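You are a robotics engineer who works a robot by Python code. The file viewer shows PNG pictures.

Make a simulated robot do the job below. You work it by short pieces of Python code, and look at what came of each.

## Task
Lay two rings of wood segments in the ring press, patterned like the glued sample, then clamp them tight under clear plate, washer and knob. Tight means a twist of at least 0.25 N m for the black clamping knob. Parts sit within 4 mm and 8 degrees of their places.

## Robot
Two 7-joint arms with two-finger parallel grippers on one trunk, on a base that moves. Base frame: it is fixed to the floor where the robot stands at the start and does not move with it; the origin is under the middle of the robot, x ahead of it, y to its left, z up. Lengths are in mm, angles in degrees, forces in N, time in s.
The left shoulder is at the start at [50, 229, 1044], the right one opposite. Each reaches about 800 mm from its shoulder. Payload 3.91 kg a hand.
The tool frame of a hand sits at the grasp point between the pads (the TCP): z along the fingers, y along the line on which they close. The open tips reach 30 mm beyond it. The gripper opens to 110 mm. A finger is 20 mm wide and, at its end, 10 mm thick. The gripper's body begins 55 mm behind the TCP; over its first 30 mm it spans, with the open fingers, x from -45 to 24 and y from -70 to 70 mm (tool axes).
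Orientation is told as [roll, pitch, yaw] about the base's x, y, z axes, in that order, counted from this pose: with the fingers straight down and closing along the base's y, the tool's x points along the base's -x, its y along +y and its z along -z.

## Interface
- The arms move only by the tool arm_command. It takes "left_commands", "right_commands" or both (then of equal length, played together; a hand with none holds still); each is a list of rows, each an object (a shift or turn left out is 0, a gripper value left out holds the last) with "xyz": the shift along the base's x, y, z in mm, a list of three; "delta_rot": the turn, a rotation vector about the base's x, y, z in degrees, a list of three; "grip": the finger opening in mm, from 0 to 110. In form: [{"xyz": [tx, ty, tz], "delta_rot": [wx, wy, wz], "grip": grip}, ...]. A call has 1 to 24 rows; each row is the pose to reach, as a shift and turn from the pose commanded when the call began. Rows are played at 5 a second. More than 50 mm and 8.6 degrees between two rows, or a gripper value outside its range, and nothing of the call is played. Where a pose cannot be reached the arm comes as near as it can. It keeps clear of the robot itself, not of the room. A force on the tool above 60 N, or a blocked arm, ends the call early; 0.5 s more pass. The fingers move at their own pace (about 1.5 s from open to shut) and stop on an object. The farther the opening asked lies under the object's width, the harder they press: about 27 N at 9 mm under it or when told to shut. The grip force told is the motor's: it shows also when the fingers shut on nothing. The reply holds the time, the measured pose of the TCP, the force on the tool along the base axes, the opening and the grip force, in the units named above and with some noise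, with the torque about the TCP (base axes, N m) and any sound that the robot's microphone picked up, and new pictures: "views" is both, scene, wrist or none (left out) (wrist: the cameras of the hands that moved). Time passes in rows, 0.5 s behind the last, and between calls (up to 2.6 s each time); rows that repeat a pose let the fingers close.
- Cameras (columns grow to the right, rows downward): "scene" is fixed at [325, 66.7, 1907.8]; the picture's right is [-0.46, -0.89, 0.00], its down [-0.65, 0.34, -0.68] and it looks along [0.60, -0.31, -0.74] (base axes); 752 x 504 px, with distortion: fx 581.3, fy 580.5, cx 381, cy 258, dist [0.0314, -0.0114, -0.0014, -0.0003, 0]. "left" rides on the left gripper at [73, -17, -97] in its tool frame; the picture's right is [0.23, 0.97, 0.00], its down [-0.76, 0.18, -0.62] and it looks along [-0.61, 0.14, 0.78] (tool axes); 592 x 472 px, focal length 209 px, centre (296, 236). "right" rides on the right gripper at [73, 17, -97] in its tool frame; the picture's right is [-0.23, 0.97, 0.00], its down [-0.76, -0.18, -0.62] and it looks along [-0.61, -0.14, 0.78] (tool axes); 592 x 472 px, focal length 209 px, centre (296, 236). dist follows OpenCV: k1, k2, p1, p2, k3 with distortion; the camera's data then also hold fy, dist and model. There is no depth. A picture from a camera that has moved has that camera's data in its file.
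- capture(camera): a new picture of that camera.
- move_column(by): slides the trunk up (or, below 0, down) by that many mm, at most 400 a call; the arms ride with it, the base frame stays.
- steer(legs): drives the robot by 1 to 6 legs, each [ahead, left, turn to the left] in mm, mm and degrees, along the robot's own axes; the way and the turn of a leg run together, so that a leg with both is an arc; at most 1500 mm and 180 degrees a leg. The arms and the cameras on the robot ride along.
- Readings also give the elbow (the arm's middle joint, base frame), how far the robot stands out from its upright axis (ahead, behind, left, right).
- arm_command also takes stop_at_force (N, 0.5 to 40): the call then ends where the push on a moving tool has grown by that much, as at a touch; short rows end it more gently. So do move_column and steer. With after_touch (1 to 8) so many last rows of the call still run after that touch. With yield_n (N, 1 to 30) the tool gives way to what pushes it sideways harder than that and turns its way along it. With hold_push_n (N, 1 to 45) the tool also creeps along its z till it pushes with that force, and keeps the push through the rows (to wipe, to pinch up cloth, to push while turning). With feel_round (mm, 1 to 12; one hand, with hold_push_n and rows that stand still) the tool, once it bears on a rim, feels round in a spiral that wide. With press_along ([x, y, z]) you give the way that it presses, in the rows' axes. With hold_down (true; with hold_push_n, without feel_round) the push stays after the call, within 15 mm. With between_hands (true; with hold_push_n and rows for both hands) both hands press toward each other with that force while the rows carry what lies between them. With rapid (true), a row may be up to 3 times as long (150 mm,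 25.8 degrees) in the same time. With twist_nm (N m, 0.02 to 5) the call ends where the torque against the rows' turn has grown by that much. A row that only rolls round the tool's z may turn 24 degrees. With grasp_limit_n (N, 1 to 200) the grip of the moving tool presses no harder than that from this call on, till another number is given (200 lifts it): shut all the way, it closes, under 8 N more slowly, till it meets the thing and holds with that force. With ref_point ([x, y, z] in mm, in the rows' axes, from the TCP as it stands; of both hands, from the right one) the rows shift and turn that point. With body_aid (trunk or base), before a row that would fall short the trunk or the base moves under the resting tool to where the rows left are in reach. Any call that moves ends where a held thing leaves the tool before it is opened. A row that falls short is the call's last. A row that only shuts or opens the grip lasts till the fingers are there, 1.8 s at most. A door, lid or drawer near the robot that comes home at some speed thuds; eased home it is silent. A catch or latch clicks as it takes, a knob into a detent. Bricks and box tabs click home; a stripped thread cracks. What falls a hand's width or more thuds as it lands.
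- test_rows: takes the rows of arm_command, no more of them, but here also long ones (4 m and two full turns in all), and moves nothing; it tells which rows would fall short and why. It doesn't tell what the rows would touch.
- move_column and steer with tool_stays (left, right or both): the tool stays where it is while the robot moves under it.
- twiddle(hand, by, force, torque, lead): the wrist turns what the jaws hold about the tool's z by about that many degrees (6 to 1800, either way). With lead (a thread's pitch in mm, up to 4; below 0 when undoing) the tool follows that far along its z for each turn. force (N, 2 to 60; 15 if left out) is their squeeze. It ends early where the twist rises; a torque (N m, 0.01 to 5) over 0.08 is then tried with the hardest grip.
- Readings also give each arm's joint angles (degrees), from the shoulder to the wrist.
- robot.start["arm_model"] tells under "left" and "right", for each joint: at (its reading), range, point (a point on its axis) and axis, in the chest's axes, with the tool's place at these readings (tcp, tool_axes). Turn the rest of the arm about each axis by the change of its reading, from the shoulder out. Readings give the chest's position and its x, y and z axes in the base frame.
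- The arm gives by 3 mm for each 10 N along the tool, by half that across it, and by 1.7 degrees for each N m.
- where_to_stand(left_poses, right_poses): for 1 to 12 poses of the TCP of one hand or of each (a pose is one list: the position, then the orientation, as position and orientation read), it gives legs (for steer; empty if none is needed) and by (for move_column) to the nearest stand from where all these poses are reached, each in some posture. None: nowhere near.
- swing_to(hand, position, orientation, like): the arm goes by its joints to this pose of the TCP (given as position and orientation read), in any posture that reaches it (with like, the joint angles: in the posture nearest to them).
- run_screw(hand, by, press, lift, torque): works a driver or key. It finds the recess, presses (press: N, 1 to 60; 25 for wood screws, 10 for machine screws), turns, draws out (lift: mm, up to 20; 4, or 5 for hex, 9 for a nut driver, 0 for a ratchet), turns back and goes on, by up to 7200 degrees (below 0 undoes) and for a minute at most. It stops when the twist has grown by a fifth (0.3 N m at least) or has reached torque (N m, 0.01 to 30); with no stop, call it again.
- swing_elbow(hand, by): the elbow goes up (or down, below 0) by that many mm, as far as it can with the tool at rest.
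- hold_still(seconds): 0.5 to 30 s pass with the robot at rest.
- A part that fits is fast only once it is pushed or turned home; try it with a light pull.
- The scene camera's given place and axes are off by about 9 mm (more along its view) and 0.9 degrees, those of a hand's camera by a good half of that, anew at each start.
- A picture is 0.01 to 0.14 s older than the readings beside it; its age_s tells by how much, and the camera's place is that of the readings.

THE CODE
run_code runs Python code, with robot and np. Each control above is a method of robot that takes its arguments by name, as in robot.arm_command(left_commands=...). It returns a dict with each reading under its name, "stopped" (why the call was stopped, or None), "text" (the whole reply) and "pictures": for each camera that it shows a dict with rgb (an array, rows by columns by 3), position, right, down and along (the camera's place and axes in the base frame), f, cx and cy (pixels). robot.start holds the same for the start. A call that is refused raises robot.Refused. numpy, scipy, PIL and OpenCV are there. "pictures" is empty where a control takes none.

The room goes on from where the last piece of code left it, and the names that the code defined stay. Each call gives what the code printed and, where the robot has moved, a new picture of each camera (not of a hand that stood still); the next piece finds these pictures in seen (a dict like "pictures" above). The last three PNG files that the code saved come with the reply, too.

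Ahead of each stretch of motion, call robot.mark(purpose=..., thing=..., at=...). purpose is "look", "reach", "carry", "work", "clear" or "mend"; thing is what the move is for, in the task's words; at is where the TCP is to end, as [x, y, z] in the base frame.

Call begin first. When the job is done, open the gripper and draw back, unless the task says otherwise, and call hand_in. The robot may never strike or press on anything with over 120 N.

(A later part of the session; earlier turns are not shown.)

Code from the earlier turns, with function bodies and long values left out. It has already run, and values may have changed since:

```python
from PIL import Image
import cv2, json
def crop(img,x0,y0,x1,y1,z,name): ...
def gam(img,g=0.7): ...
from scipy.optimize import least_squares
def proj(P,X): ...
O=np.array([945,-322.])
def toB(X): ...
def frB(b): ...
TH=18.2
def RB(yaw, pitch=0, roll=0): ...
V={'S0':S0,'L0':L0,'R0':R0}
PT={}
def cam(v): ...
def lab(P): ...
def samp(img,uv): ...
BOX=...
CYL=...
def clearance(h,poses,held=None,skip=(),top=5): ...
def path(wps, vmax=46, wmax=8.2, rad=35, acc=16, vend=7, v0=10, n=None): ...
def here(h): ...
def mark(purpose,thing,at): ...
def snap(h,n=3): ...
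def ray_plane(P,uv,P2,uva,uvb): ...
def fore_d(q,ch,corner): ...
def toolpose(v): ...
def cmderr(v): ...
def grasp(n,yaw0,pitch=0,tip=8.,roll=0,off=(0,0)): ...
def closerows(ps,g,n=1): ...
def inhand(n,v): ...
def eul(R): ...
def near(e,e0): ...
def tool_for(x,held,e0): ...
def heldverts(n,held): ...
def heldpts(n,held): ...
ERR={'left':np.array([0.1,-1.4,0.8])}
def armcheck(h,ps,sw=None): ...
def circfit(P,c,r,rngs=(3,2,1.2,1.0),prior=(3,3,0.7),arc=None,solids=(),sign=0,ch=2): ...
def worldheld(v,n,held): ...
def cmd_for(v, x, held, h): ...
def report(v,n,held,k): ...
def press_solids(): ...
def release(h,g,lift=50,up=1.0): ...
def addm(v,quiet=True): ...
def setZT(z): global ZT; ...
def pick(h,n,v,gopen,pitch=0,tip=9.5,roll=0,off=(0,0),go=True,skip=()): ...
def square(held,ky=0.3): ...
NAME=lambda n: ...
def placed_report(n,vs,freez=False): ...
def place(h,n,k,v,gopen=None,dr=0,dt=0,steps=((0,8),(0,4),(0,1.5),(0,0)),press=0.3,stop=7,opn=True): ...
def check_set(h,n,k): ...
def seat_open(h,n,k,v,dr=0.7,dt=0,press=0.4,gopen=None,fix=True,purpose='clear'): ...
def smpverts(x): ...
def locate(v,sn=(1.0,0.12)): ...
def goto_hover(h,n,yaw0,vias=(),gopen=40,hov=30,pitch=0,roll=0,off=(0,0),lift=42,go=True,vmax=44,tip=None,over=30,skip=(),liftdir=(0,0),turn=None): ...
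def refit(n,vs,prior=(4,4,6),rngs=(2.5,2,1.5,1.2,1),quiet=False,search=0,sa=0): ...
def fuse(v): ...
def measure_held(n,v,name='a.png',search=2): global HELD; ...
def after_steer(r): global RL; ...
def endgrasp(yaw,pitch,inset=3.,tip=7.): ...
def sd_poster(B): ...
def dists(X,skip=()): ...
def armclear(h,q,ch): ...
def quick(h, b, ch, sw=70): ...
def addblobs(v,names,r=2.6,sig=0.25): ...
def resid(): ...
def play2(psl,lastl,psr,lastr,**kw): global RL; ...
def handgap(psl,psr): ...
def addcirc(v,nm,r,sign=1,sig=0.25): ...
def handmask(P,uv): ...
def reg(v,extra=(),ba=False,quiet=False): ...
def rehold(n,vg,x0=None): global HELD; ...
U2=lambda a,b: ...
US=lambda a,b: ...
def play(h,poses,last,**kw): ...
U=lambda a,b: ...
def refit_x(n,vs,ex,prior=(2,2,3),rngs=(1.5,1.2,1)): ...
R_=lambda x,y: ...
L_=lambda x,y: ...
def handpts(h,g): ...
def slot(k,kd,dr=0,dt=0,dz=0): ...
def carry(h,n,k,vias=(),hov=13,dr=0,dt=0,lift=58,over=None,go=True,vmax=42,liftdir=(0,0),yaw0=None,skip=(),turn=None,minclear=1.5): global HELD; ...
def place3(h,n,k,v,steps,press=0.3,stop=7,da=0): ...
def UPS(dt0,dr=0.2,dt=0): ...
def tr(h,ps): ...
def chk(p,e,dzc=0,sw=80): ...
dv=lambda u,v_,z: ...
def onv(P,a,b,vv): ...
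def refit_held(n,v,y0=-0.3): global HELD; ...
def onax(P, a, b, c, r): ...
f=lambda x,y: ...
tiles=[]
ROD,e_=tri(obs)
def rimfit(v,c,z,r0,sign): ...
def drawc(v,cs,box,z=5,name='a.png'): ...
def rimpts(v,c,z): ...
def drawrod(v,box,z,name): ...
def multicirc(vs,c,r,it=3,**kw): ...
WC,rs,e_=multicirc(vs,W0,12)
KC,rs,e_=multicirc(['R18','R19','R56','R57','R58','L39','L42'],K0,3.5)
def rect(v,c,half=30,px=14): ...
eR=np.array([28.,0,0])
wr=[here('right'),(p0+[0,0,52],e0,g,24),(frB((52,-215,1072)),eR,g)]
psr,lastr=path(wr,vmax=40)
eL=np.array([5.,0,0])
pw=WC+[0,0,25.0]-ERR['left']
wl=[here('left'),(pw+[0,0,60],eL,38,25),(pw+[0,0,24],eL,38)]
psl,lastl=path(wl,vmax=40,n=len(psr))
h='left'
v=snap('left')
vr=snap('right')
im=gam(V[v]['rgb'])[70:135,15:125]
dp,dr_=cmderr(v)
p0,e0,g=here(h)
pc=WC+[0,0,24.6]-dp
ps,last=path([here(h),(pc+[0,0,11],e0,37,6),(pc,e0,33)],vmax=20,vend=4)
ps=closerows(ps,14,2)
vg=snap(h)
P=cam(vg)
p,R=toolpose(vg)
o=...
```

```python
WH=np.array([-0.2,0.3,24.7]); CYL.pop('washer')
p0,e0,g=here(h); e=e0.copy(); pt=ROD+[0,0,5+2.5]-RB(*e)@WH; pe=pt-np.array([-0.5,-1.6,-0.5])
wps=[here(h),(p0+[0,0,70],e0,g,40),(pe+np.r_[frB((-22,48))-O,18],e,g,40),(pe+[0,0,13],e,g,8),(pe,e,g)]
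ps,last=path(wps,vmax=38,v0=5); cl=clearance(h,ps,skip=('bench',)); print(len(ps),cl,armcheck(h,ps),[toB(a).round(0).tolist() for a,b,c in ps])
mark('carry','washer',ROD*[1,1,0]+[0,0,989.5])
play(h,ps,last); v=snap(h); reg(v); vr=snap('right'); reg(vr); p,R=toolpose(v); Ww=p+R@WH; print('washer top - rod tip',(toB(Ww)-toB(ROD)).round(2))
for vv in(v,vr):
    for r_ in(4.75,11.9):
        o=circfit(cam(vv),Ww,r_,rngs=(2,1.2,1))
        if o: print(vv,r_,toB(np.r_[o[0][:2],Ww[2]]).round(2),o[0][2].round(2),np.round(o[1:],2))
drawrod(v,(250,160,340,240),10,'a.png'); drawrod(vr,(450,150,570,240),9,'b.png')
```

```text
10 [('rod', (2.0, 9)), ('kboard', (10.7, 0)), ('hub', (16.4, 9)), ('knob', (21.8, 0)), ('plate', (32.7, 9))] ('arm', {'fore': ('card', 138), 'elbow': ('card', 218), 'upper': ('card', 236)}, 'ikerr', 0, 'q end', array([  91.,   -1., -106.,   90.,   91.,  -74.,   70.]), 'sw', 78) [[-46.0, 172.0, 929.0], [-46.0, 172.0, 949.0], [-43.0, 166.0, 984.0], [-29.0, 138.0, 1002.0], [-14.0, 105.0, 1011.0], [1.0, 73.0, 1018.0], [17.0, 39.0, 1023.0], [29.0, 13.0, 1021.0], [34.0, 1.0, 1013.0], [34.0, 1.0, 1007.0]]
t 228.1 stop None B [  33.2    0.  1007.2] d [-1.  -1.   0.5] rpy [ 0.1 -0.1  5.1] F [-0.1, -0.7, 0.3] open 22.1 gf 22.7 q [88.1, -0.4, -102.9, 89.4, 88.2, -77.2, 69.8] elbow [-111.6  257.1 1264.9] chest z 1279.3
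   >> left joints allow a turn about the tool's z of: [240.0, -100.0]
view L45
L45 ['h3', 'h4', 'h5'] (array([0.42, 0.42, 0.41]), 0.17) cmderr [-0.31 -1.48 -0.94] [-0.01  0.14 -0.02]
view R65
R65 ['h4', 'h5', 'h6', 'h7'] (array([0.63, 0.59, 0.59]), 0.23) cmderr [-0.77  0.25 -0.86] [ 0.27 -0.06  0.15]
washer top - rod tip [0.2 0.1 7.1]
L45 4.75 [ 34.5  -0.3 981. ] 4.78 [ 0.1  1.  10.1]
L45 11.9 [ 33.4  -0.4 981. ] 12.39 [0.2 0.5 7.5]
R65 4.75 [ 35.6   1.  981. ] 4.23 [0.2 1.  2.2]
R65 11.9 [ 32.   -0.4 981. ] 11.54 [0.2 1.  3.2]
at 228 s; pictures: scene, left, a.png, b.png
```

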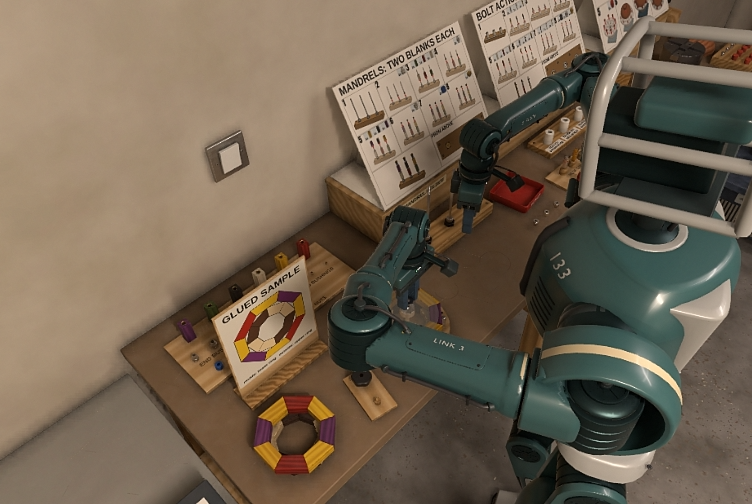

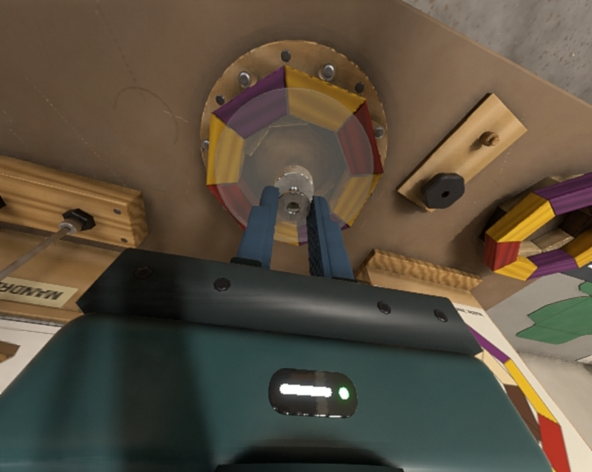

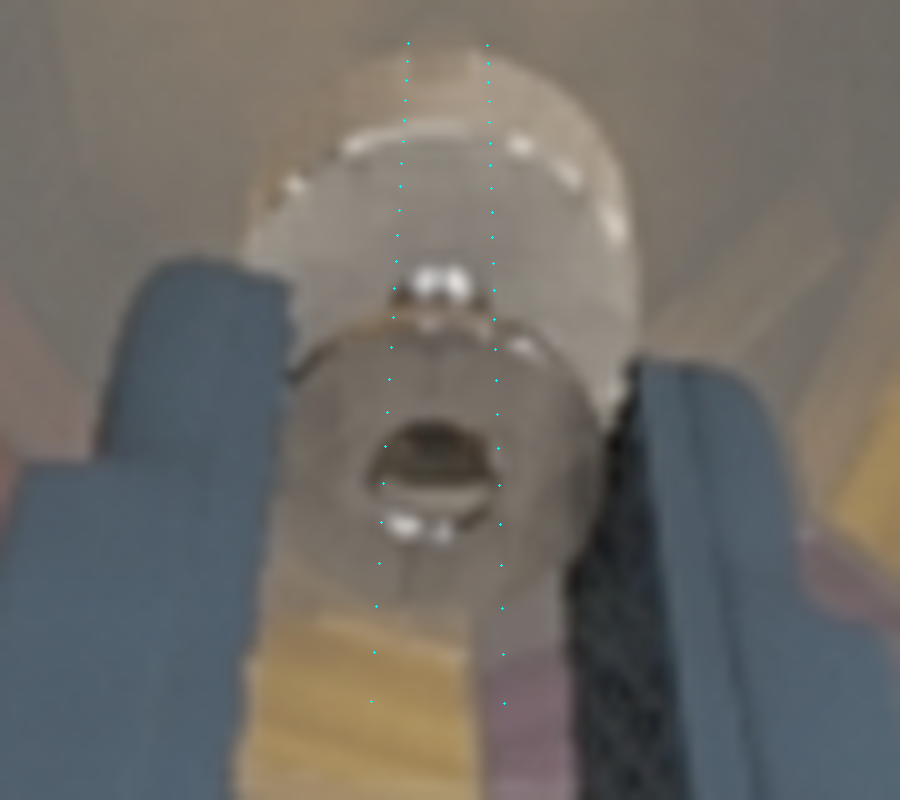

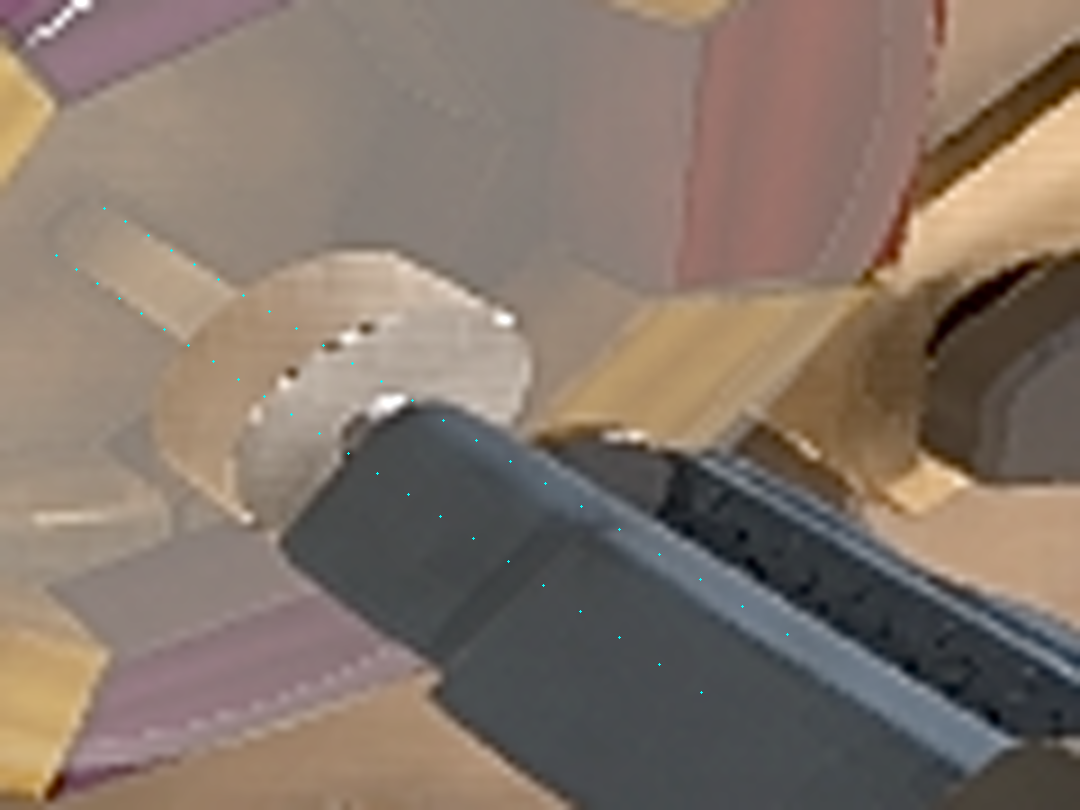

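```python
p0,e0,g=here(h); c=np.r_[frB((-0.2,0.1))-O,0]
zs=[2.5,4.5,6.5,9,12,14.8,16.3,17]
ps=[(p0+c-[0,0,z],RB(*e0),g) for z in zs]
r=play(h,ps,np.r_[ps[-1][0],e0,g],stop_at_force=3.5); print(r['stopped'],r['left_torque'])
v=snap(h); reg(v); p,R=toolpose(v); print('washer top',toB(p+R@WH).round(2),'TCP',toB(p).round(2))
crop(gam(V[v]['rgb']),250,160,340,250,10,'a.png')
```

```text
t 230.0 stop None B [ 32.3   0.5 989.8] d [-1.8 -0.9  0.1] rpy [ 0.1 -0.1  5.1] F [0.1, -0.2, -1.2] open 22.1 gf 23.0 q [86.3, -0.7, -104.1, 88.6, 86.5, -75.9, 69.8] elbow [-107.6  252.5 1257.3] chest z 1279.3
   >> left joints allow a turn about the tool's z of: [240.0, -100.0]
None [0.0, -0.01, -0.04]
view L46
L46 ['h4', 'h5'] (array([0.41, 0.39, 0.58]), 0.11) cmderr [-0.46 -2.22 -1.63] [0.07 0.04 0.02]
washer top [ 33.3  -0.8 963.3] TCP [ 33.1  -1.1 988. ]
at 230 s; pictures: scene, left, a.png
```

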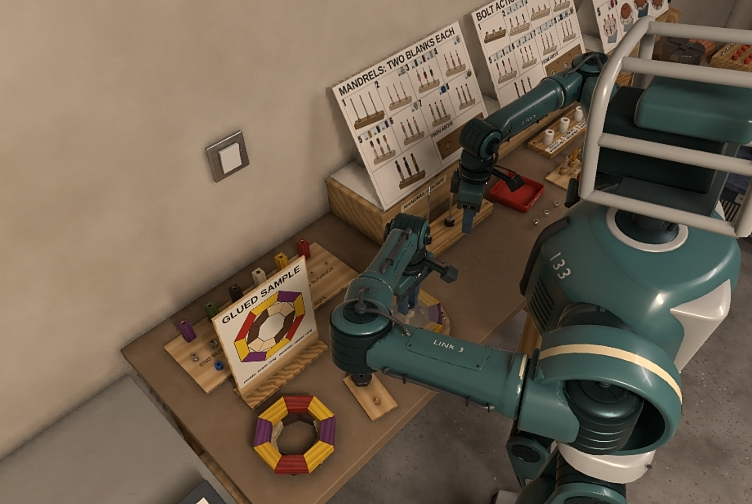

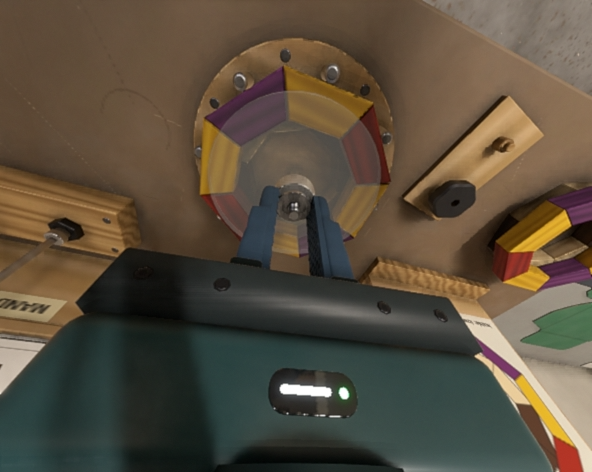

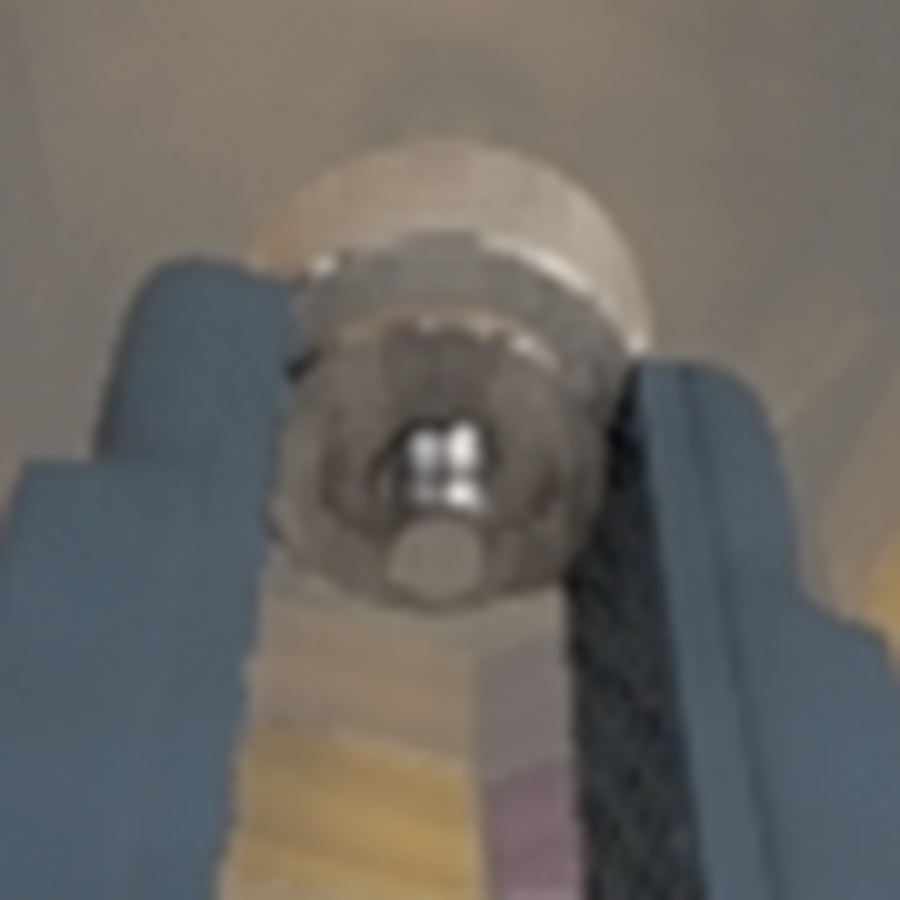

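```python
p0,e0,g=here(h); mark('clear','washer',p0)
r=play(h,[(p0,RB(*e0),34)],np.r_[p0,e0,34]); w=snap(h); reg(w)
crop(gam(V[w]['rgb']),250,160,340,250,10,'a.png')
vr=snap('right'); reg(vr); crop(gam(V[vr]['rgb']),450,150,570,240,9,'b.png')
def knobfit(v,c):
    P=cam(v); A=np.radians(np.arange(0,360,3)); rr=np.arange(14.5,22,0.1); out=[]
    L=cv2.GaussianBlur(P['rgb'].astype(np.float32),(0,0),0.5)
    for a in A:
        uv=proj(P,np.c_[c[0]+rr*np.cos(a),c[1]+rr*np.sin(a),np.full(len(rr),c[2])])
        if (uv[:,1]<2).any() or handmask(P,uv).any(): continue
        pr=samp(L,uv); d=np.linalg.norm(pr-pr[:6].mean(0),axis=1); k=np.argmax(d>7)
        if k>0: out.append((a,rr[k]))
    a,r_=np.array(out).T
    sol=least_squares(lambda x:(x[0]+x[1]*np.cos(a)+x[2]*np.sin(a)+x[3]*np.cos(6*a)+x[4]*np.sin(6*a)-r_)/.25,[18,0,0,0,0],loss='cauchy'); x=sol.x
    return x.round(2),'lobe heading',round((np.degrees(np.arctan2(x[4],x[3]))/6-TH)%60,1),len(a),np.median(abs(sol.fun)).round(2)
for vv in['R18','R19','R56','R57','R58','L42','L45','L46']: print(vv,knobfit(vv,KC))
```

```text
t 230.6 stop None B [ 32.3   0.4 989.8] d [-1.8 -1.   0.1] rpy [ 0.1 -0.1  5.1] F [-0.5, 0.4, 0.0] open 34.5 gf 0.1 q [86.3, -0.7, -104.1, 88.6, 86.5, -75.9, 69.8] elbow [-107.6  252.5 1257.3] chest z 1279.3
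   >> left joints allow a turn about the tool's z of: [240.0, -100.0]
view L47
L47 ['h3', 'h4', 'h5'] (array([0.4 , 0.39, 0.35]), 0.18) cmderr [-0.47 -2.25 -1.05] [ 0.08  0.05 -0.04]
view R66
R66 ['h4', 'h6', 'h7'] (array([0.66, 0.59, 0.58]), 0.09) cmderr [-0.43  0.35 -0.95] [ 0.28 -0.03  0.15]
R18 (array([17.8,  0.1,  0.2,  0.8,  0.4]), 'lobe heading', np.float64(46.5), 106, np.float64(0.56))
R19 (array([17.8,  0.2,  0.1,  0.6,  0.5]), 'lobe heading', np.float64(48.3), 93, np.float64(0.53))
R56 (array([18. , -0.3, -0.2,  0.7,  0.5]), 'lobe heading', np.float64(47.4), 120, np.float64(1.04))
R57 (array([17.7, -0.2, -0.7,  0.7,  0.5]), 'lobe heading', np.float64(47.7), 120, np.float64(0.91))
R58 (array([17.8, -0.2, -0.6,  0.7,  0.5]), 'lobe heading', np.float64(47.5), 119, np.float64(0.66))
L42 (array([17.5, -0.5,  0.1,  0.5,  0.5]), 'lobe heading', np.float64(48.6), 120, np.float64(1.05))
L45 (array([17.2,  0.5, -1.8,  0.6,  0.3]), 'lobe heading', np.float64(46.0), 119, np.float64(0.96))
L46 (array([17.1,  0.2, -2.1,  0.4,  0.4]), 'lobe heading', np.float64(48.7), 113, np.float64(1.08))
at 231 s; pictures: scene, left, a.png, b.png
```

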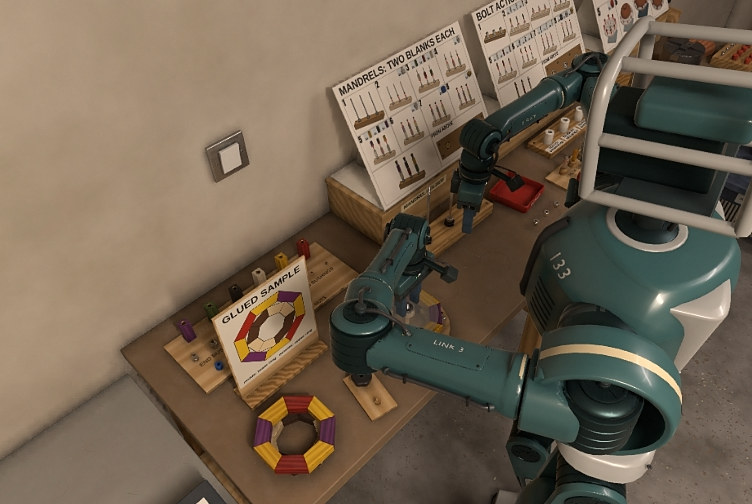

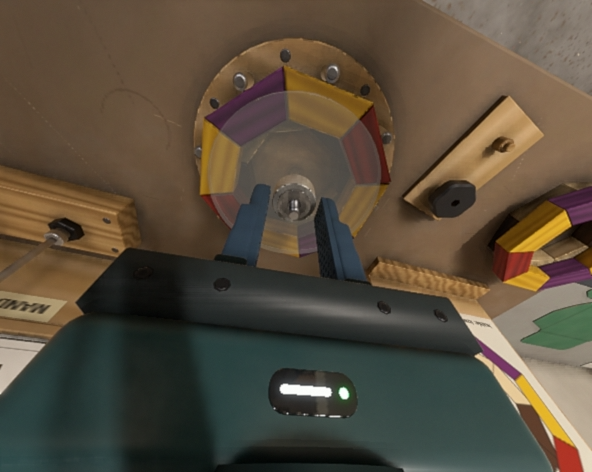

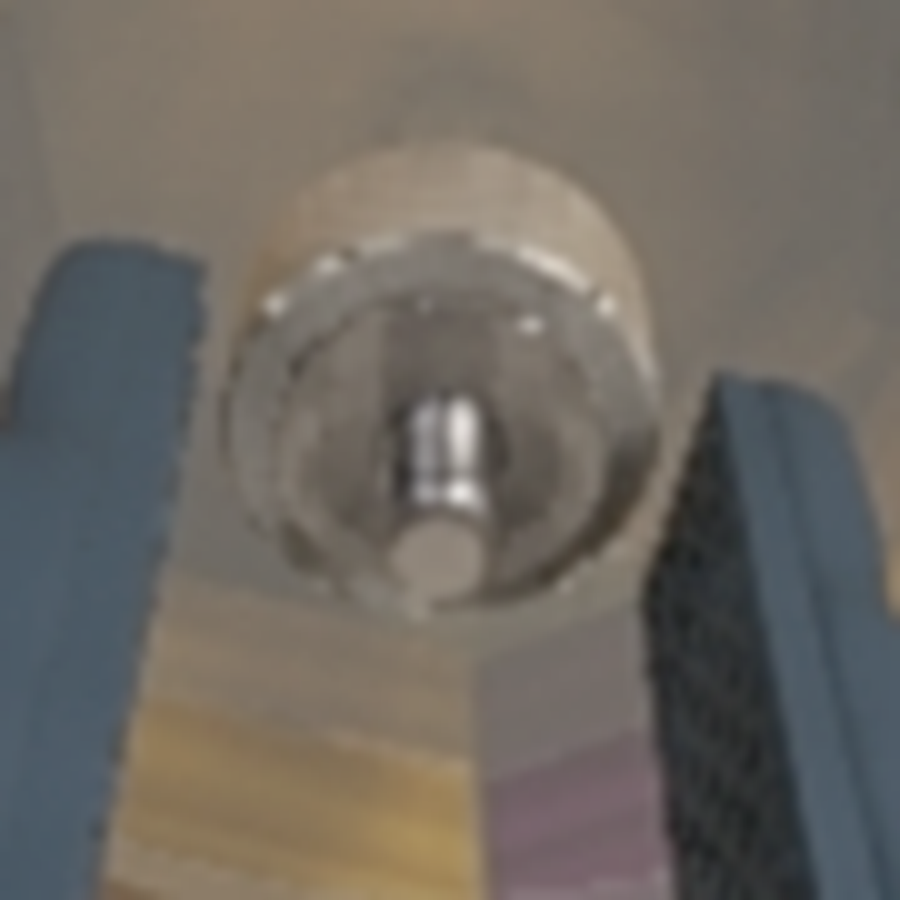

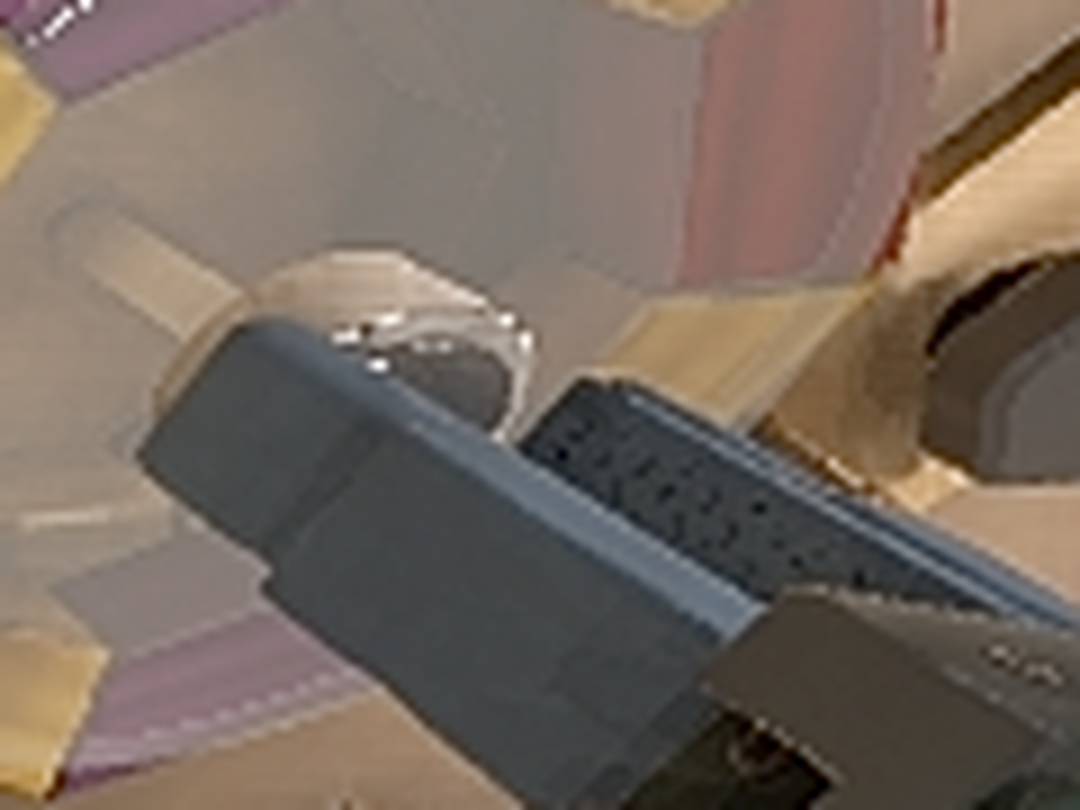

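```python
import matplotlib
zz=np.arange(952,972,0.05); tiles=[]; spec=[]; pit=np.arange(0.9,4.01,0.01)
for vv in['R19','R24','R29','R34','R39','R45','R50','R57','R58','R62','R63','R23','R28','R33']:
    P=cam(vv); d=P['position'][:2]-ROD[:2]; a0=np.arctan2(d[1],d[0]); A=a0+np.radians(np.arange(-60,61,3))
    z_=zz if vv not in('R62','R63') else np.linspace(960,972,len(zz))
    X=np.array([[np.r_[ROD[0]+4*np.cos(a),ROD[1]+4*np.sin(a),z] for a in A] for z in z_]); uv=proj(P,X.reshape(-1,3)).reshape(len(z_),len(A),2).astype(np.float32)
    T=cv2.remap(P['rgb'].astype(np.float32),uv[...,0],uv[...,1],cv2.INTER_CUBIC); tiles.append(cv2.resize(np.clip(T[::-1],0,255).astype(np.uint8),(82,400)))
    G=T.mean(2); G=G-cv2.GaussianBlur(G,(1,0),sigmaX=0.1,sigmaY=30); G*=np.hanning(len(z_))[:,None]
    s=np.array([(np.abs(np.exp(-2j*np.pi*z_/p_)@G)**2).sum() for p_ in pit]); spec.append(s/s.sum())
    print(vv,'px/mm',round(float(np.linalg.norm(uv[-1,20]-uv[0,20])/(z_[-1]-z_[0])),2),'peak',pit[s.argmax()].round(2),round(s.max()/s.mean(),1))
Image.fromarray(np.hstack(tiles)).save('a.png'); print(pit[np.mean(spec,0).argmax()])
crop(gam(V['R64']['rgb']),540,150,592,215,14,'b.png'); crop(gam(V['L46']['rgb']),400,130,530,230,8,'c.png')
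```

```text
Traceback (most recent call last):
  File "code164", line 1, in <module>
    import matplotlib
ModuleNotFoundError: No module named 'matplotlib'
at 231 s; pictures: none, as the robot has not moved
```

```python
zz=np.arange(952,972,0.05); tiles=[]; spec=[]; pit=np.arange(0.9,4.01,0.01)
for vv in['R19','R24','R29','R34','R39','R45','R50','R57','R58','R62','R63','R23','R28','R33']:
    P=cam(vv); d=P['position'][:2]-ROD[:2]; a0=np.arctan2(d[1],d[0]); A=a0+np.radians(np.arange(-60,61,3))
    z_=zz if vv not in('R62','R63') else np.linspace(960,972,len(zz))
    X=np.array([[np.r_[ROD[0]+4*np.cos(a),ROD[1]+4*np.sin(a),z] for a in A] for z in z_]); uv=proj(P,X.reshape(-1,3)).reshape(len(z_),len(A),2).astype(np.float32)
    T=cv2.remap(P['rgb'].astype(np.float32),uv[...,0].copy(),uv[...,1].copy(),cv2.INTER_CUBIC); tiles.append(cv2.resize(np.clip(T[::-1],0,255).astype(np.uint8),(82,400)))
    G=T.mean(2); G=G-cv2.GaussianBlur(G,(1,0),sigmaX=0.1,sigmaY=30); G*=np.hanning(len(z_))[:,None]
    s=np.array([(np.abs(np.exp(-2j*np.pi*z_/p_)@G)**2).sum() for p_ in pit]); spec.append(s/s.sum())
    print(vv,'px/mm',round(float(np.linalg.norm(uv[-1,20]-uv[0,20])/(z_[-1]-z_[0])),2),'peak',pit[s.argmax()].round(2),round(s.max()/s.mean(),1))
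Image.fromarray(np.hstack(tiles)).save('a.png'); print(pit[np.mean(spec,0).argmax()])
crop(gam(V['R64']['rgb']),540,150,592,215,14,'b.png'); crop(gam(V['L46']['rgb']),400,130,530,230,8,'c.png')
```

```text
R19 px/mm 1.38 peak 4.0 3.7
R24 px/mm 1.42 peak 3.18 1.4
R29 px/mm 1.41 peak 3.32 1.9
R34 px/mm 1.41 peak 3.5 1.9
R39 px/mm 1.34 peak 3.75 1.7
R45 px/mm 1.36 peak 2.51 3.5
R50 px/mm 1.34 peak 2.55 2.5
R57 px/mm 1.33 peak 2.77 2.0
R58 px/mm 1.33 peak 2.83 2.8
R62 px/mm 0.95 peak 4.0 3.4
R63 px/mm 0.97 peak 4.0 3.3
R23 px/mm 1.16 peak 3.57 2.6
R28 px/mm 1.16 peak 4.0 2.5
R33 px/mm 1.15 peak 3.5 2.5
4.000000000000003
at 231 s; pictures: a.png, b.png, c.png
```

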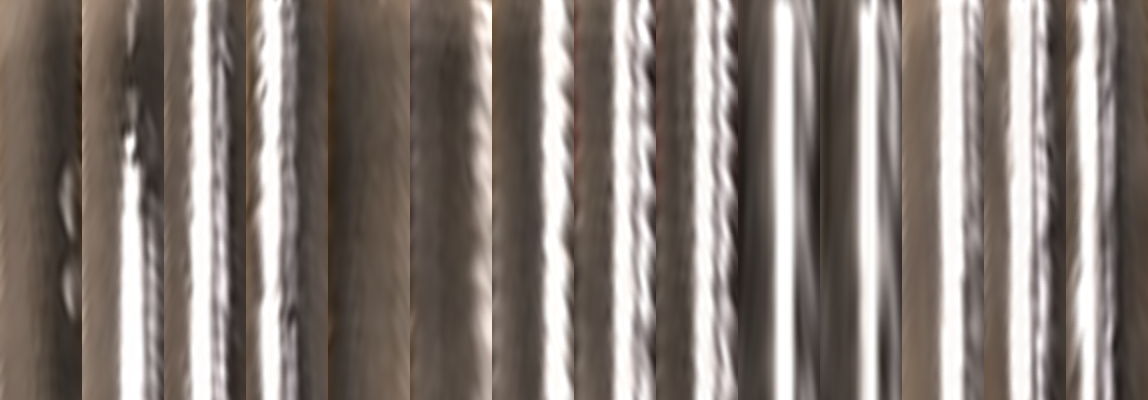

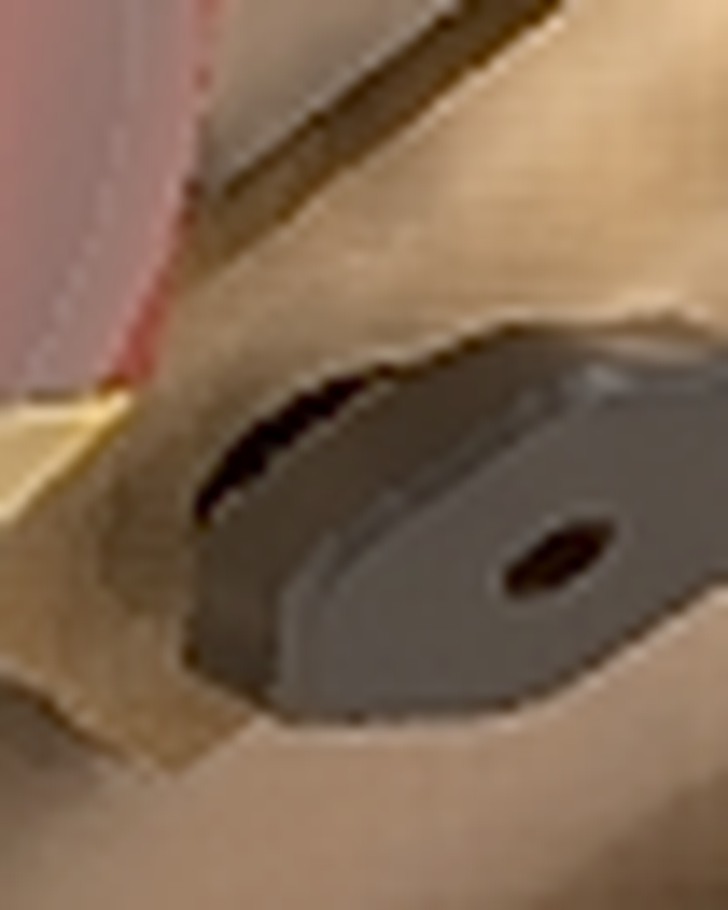

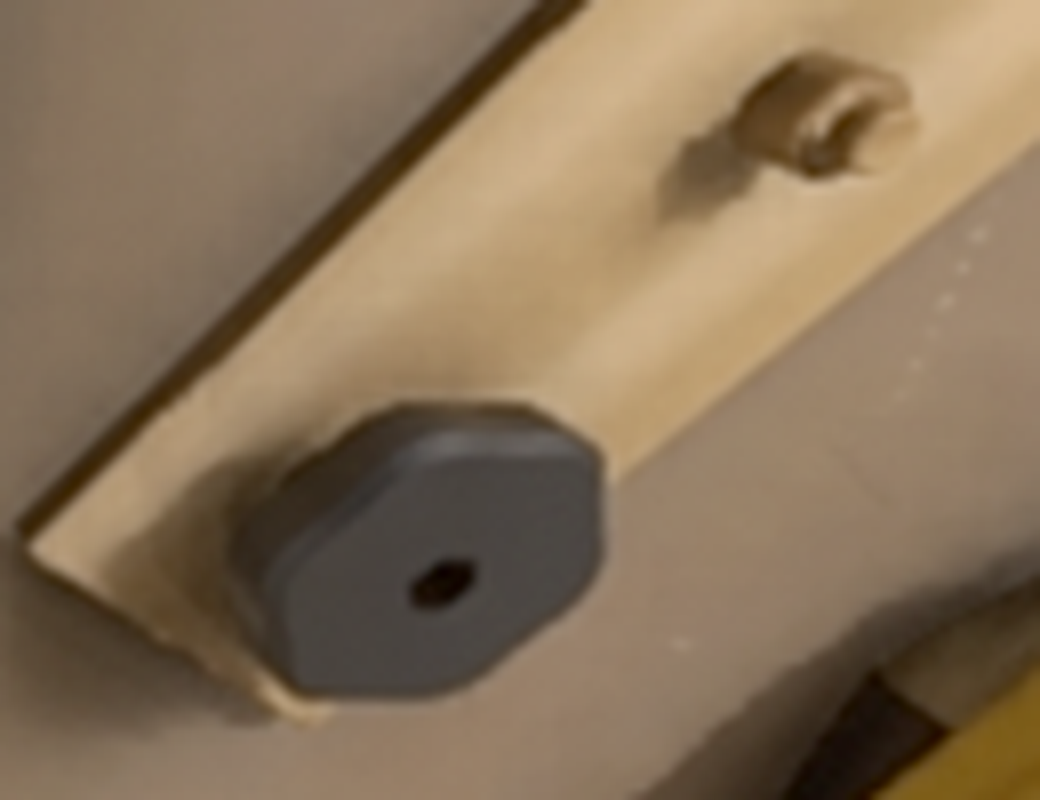

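```python
ERR['left']=np.array([-0.5,-1.6,-0.7]); CYL['knob']=(tuple(toB(KC)[:2]),21.5,909.5); CYL['wpeg']=((-46.6,171),6,902)
p0,e0,g=here(h); e=np.array([107.6,0,0]); pg=KC+[0,0,16]; pe=pg-ERR[h]
wps=[here(h),(p0+[0,0,30],e0+(e-e0)*0.08,40,16),(pe+[0,0,78],e0+(e-e0)*0.92,54,30),(pe+[0,0,28],e,54)]
ps,last=path(wps,vmax=44); cl=clearance(h,[(a+ERR[h],b,c) for a,b,c in ps]); print(len(ps),cl,armcheck(h,ps))
if cl[0][1][0]>1.0:
    mark('reach','knob',pg); play(h,ps,last); v=snap(h); reg(v)
    o=circfit(cam(v),KC,3.9,rngs=(3,2,1.2,1)); print(toB(np.r_[o[0][:2],0]).round(2),o[0][2],o[1:],toB(KC)); print(knobfit(v,KC))
    crop(gam(V[v]['rgb']),210,120,380,280,6,'a.png')
```

```text
16 [('hub', (5.5, 0)), ('rod', (9.9, 3)), ('knob', (13.0, 15)), ('plate', (21.6, 0)), ('wpeg', (25.2, 15))] ('arm', {'fore': ('card', 100), 'elbow': ('card', 211), 'upper': ('card', 229)}, 'ikerr', 0, 'q end', array([  83.,   25., -106.,   98.,   80.,  -73.,  158.]), 'sw', 82)
t 234.3 stop None B [  9.  161.3 954.2] d [-1.8 -0.2  0.3] rpy [  0.2   0.  107.8] F [0.8, 1.0, 0.2] open 54.0 gf 0.0 q [84.3, 24.3, -108.3, 97.9, 81.9, -70.4, 158.1] elbow [-184.6  366.7 1249.4] chest z 1282.5
   >> left joints allow a turn about the tool's z of: [330.0, -10.0]
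view L48
L48 ['h2'] (array([0.41, 0.39, 0.96]), 0.01) cmderr [-0.93 -1.87 -1.4 ] [-0.29  0.1   0.1 ]
[  9.4 159.3   0. ] 3.8052234653935972 (0.10804323129373104, 1.0, 12.204832077026367) [  9.8 159.5 909.2]
(array([17.3,  0.1, -0.5,  0.6,  0.5]), 'lobe heading', np.float64(48.7), 120, np.float64(1.05))
at 234 s; pictures: scene, left, a.png
```

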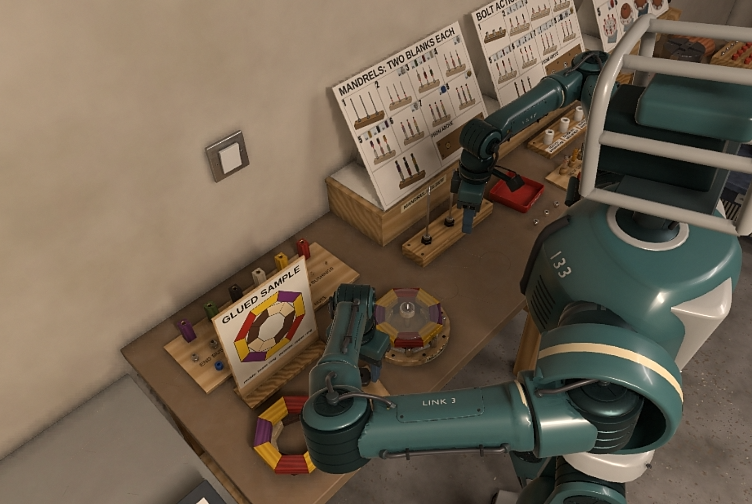

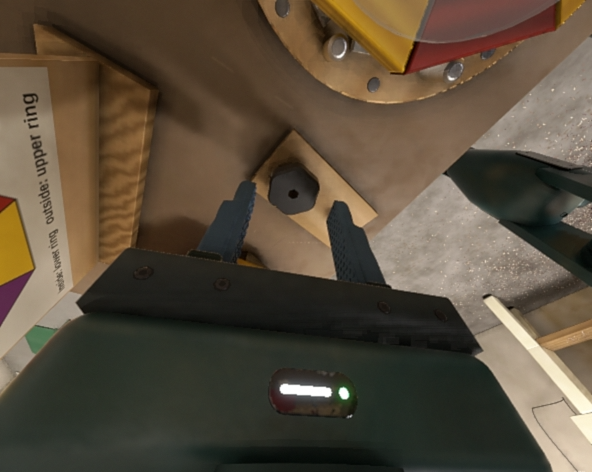

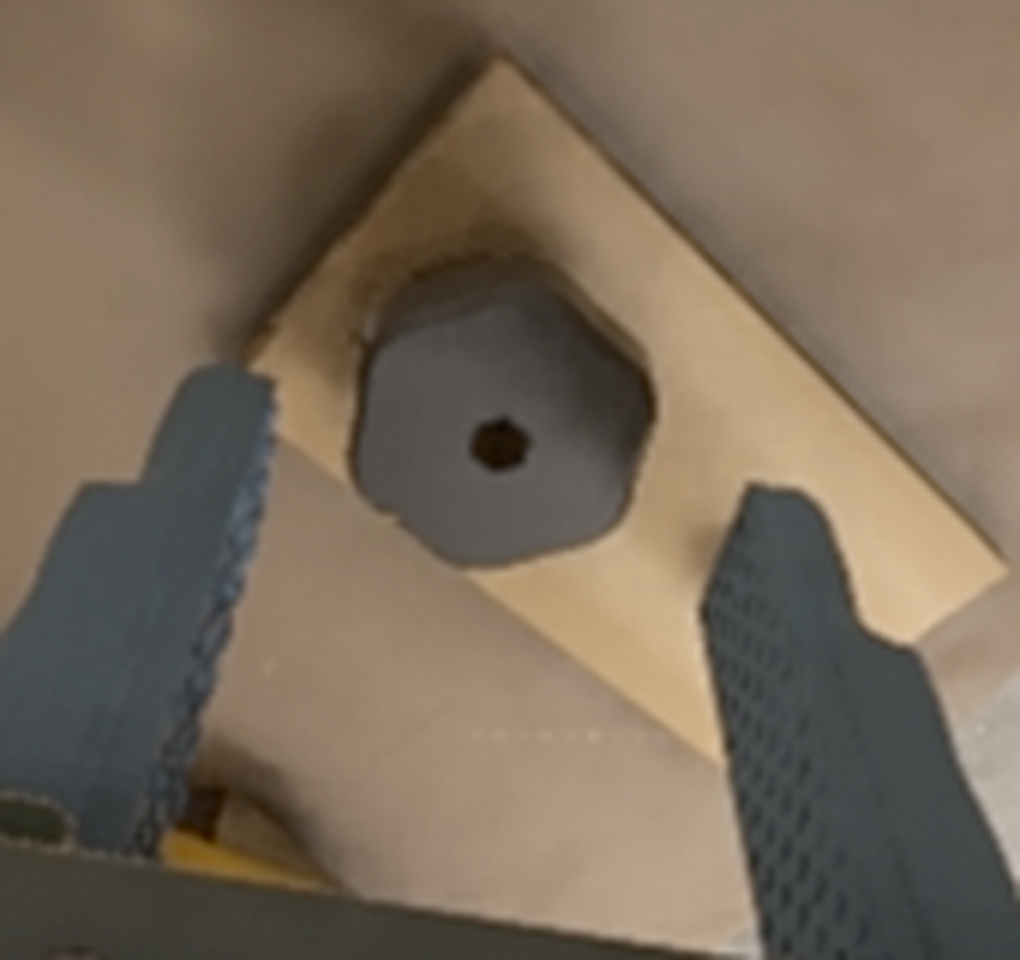

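```python
PT['knob']=KC.copy() if not isinstance(PT['knob'],dict) else PT['knob']
reg(v); dp,dr_=cmderr(v); o=circfit(cam(v),KC,3.9,rngs=(3,2,1.2,1)); Kw=np.r_[o[0][:2],KC[2]]
p0,e0,g=here(h); pc=Kw+[0,0,16]-dp-RB(*e0)@[0,0.3,0]
ps,last=path([here(h),(pc+[0,0,13],e0,52,6),(pc,e0,49)],vmax=22,vend=4); ps=closerows(ps,26,2); last[6]=26
r=play(h,ps,last); vg=snap(h); PT.pop('knob'); reg(vg)
P=cam(vg); p,R=toolpose(vg); o=circfit(P,KC,3.9,rngs=(3,2,1.2,1))
print(toB(np.r_[o[0][:2],900]).round(2)[:2],o[0][2].round(2),np.round(o[1:],2),'in tool',(R.T@(np.r_[o[0][:2],KC[2]]-p)).round(2))
crop(gam(V[vg]['rgb']),210,130,380,290,6,'a.png')
```

```text
L48 ['h2'] (array([0.41, 0.39, 0.96]), 0.01) cmderr [-0.93 -1.87 -1.4 ] [-0.29  0.1   0.1 ]
t 235.9 stop None B [ 10.2 159.6 926.7] d [-0.6 -1.5  0.1] rpy [  0.2   0.  107.8] F [-0.2, 0.6, -0.1] open 40.2 gf 27.2 q [81.2, 23.2, -109.3, 95.2, 79.5, -68.3, 157.6] elbow [-182.3  360.  1232.7] chest z 1282.5
   >> left joints allow a turn about the tool's z of: [330.0, -10.0]
view L49
L49 ['h2'] (array([0.4 , 0.37, 0.96]), 0.02) cmderr [-0.37 -2.07 -0.36] [-0.17  0.02  0.18]
[  9.7 159.7] 3.85 [ 0.1  1.  11.6] in tool [-0.9  0.2 17. ]
at 236 s; pictures: scene, left, a.png
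```

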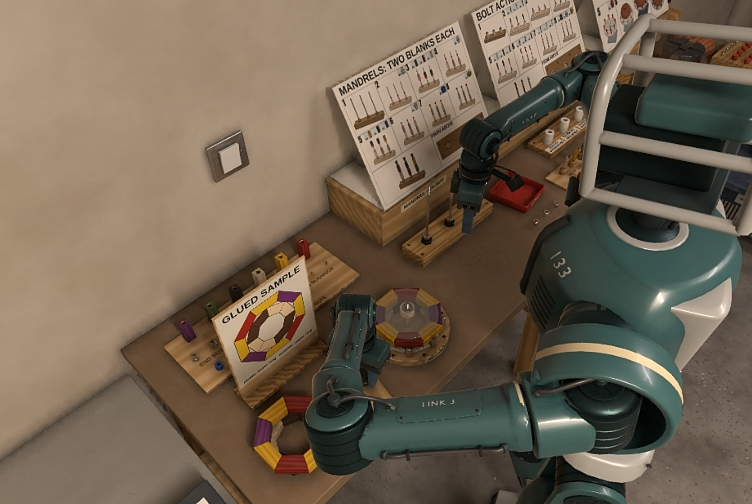

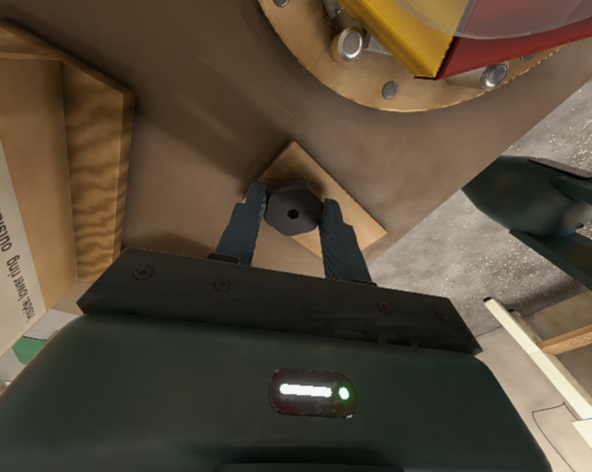

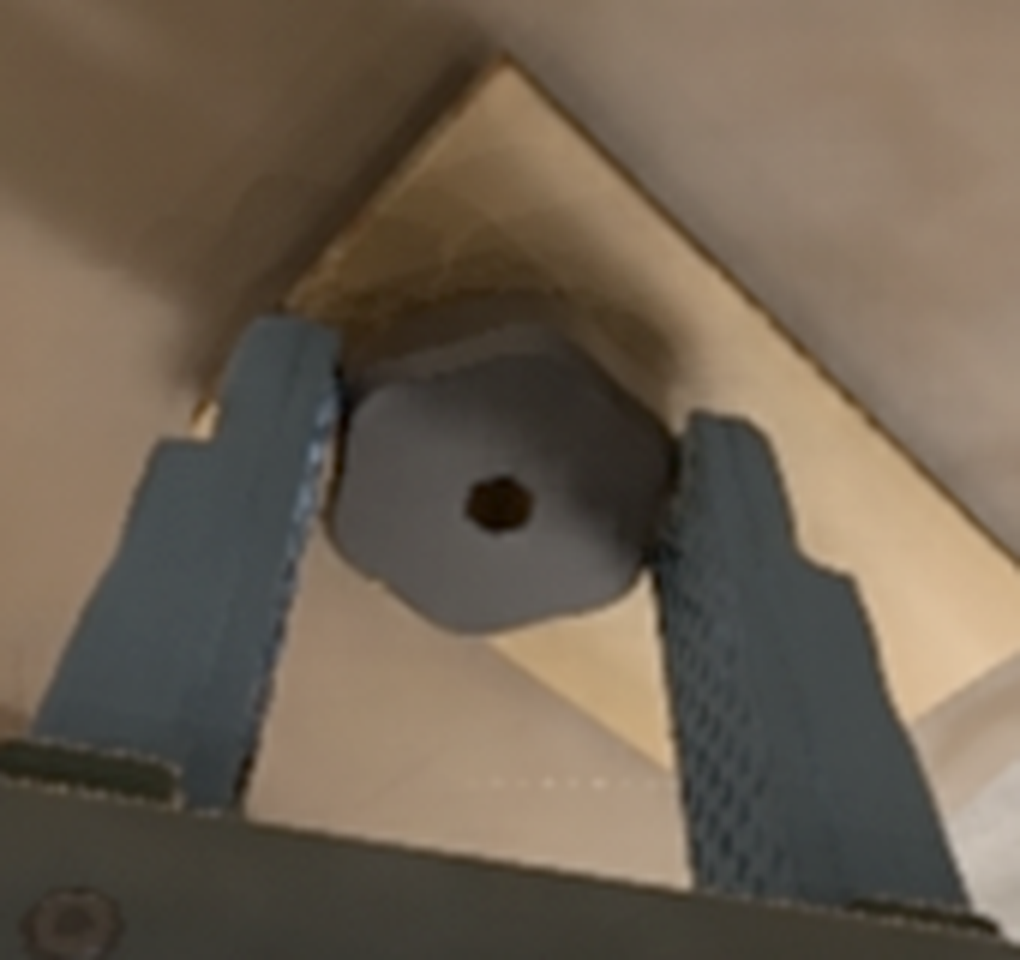

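```python
KH=np.array([-0.7,0.2,16.7]); KB=KH+[0,0,24]; CYL.pop('knob')
a=np.radians(np.arange(0,360,20)); knobpts=np.concatenate([np.c_[KH[0]+r_*np.cos(a),KH[1]+r_*np.sin(a),np.full(len(a),z)] for r_,z in((21,28),(14,41),(8,41),(2,41))])
p0,e0,g=here(h); e=np.array([96.,0,0]); pt=ROD+[0,0,6]-RB(*e)@KB; pe=pt-np.array([-0.6,-1.8,-0.8])
wps=[here(h),(p0+[0,0,84],e0,g,45),(pe+np.r_[frB((-7,46))-O,15],e,g,40),(pe+[0,0,11],e,g,8),(pe,e,g)]
ps,last=path(wps,vmax=38,v0=6); cl=clearance(h,ps,knobpts,skip=('bench','kboard')); print(len(ps),cl,armcheck(h,ps))
if cl[0][1][0]>3:
    mark('carry','knob',pt-[0,0,8])
    play(h,ps,last); v=snap(h); reg(v); vr=snap('right'); reg(vr); p,R=toolpose(v); Kw=p+R@KH; print('knob top - rod tip',(toB(Kw)-toB(ROD)).round(2))
    for vv in(v,vr):
        o=circfit(cam(vv),Kw,3.9,rngs=(2,1.2,1))
        if o: print(vv,toB(np.r_[o[0][:2],Kw[2]]).round(2),o[0][2].round(2),np.round(o[1:],2))
    drawrod(v,(250,140,340,240),10,'a.png'); drawrod(vr,(450,150,580,250),9,'b.png')
```

```text
10 [('rod', (6.0, 9)), ('hub', (22.2, 9)), ('wpeg', (27.7, 0)), ('plate', (38.5, 9)), ('press', (52.4, 0))] ('arm', {'fore': ('card', 100), 'elbow': ('card', 221), 'upper': ('card', 239)}, 'ikerr', 0, 'q end', array([  90.,   -0., -103.,   90.,   91.,  -77.,  160.]), 'sw', 80)
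t 238.3 stop None B [  34.5   -1.3 1022.1] d [ 0.1 -1.9  0.6] rpy [ 0.1  0.1 96.1] F [-0.6, 0.7, -1.0] open 40.2 gf 27.1 q [88.9, 0.1, -101.2, 90.1, 88.8, -78.7, 160.8] elbow [-112.3  259.6 1268.8] chest z 1279.7
   >> left joints allow a turn about the tool's z of: [330.0, -10.0]
view L50
L50 ['h6', 'h7'] (array([0.45, 0.44, 0.81]), 0.31) cmderr [-0.62 -1.7  -0.89] [-0.02 -0.13 -0.02]
view R67
R67 ['h4', 'h6', 'h7'] (array([0.66, 0.6 , 0.59]), 0.09) cmderr [-0.39  0.37 -0.9 ] [ 0.27 -0.04  0.16]
knob top - rod tip [ 0.1  0.1 29.9]
L50 [  33.7   -0.3 1003.9] 4.0 [0.1 1.  7.1]
R67 [  34.3   -0.1 1003.9] 3.9 [0.1 1.  9.7]
at 238 s; pictures: scene, left, a.png, b.png
```

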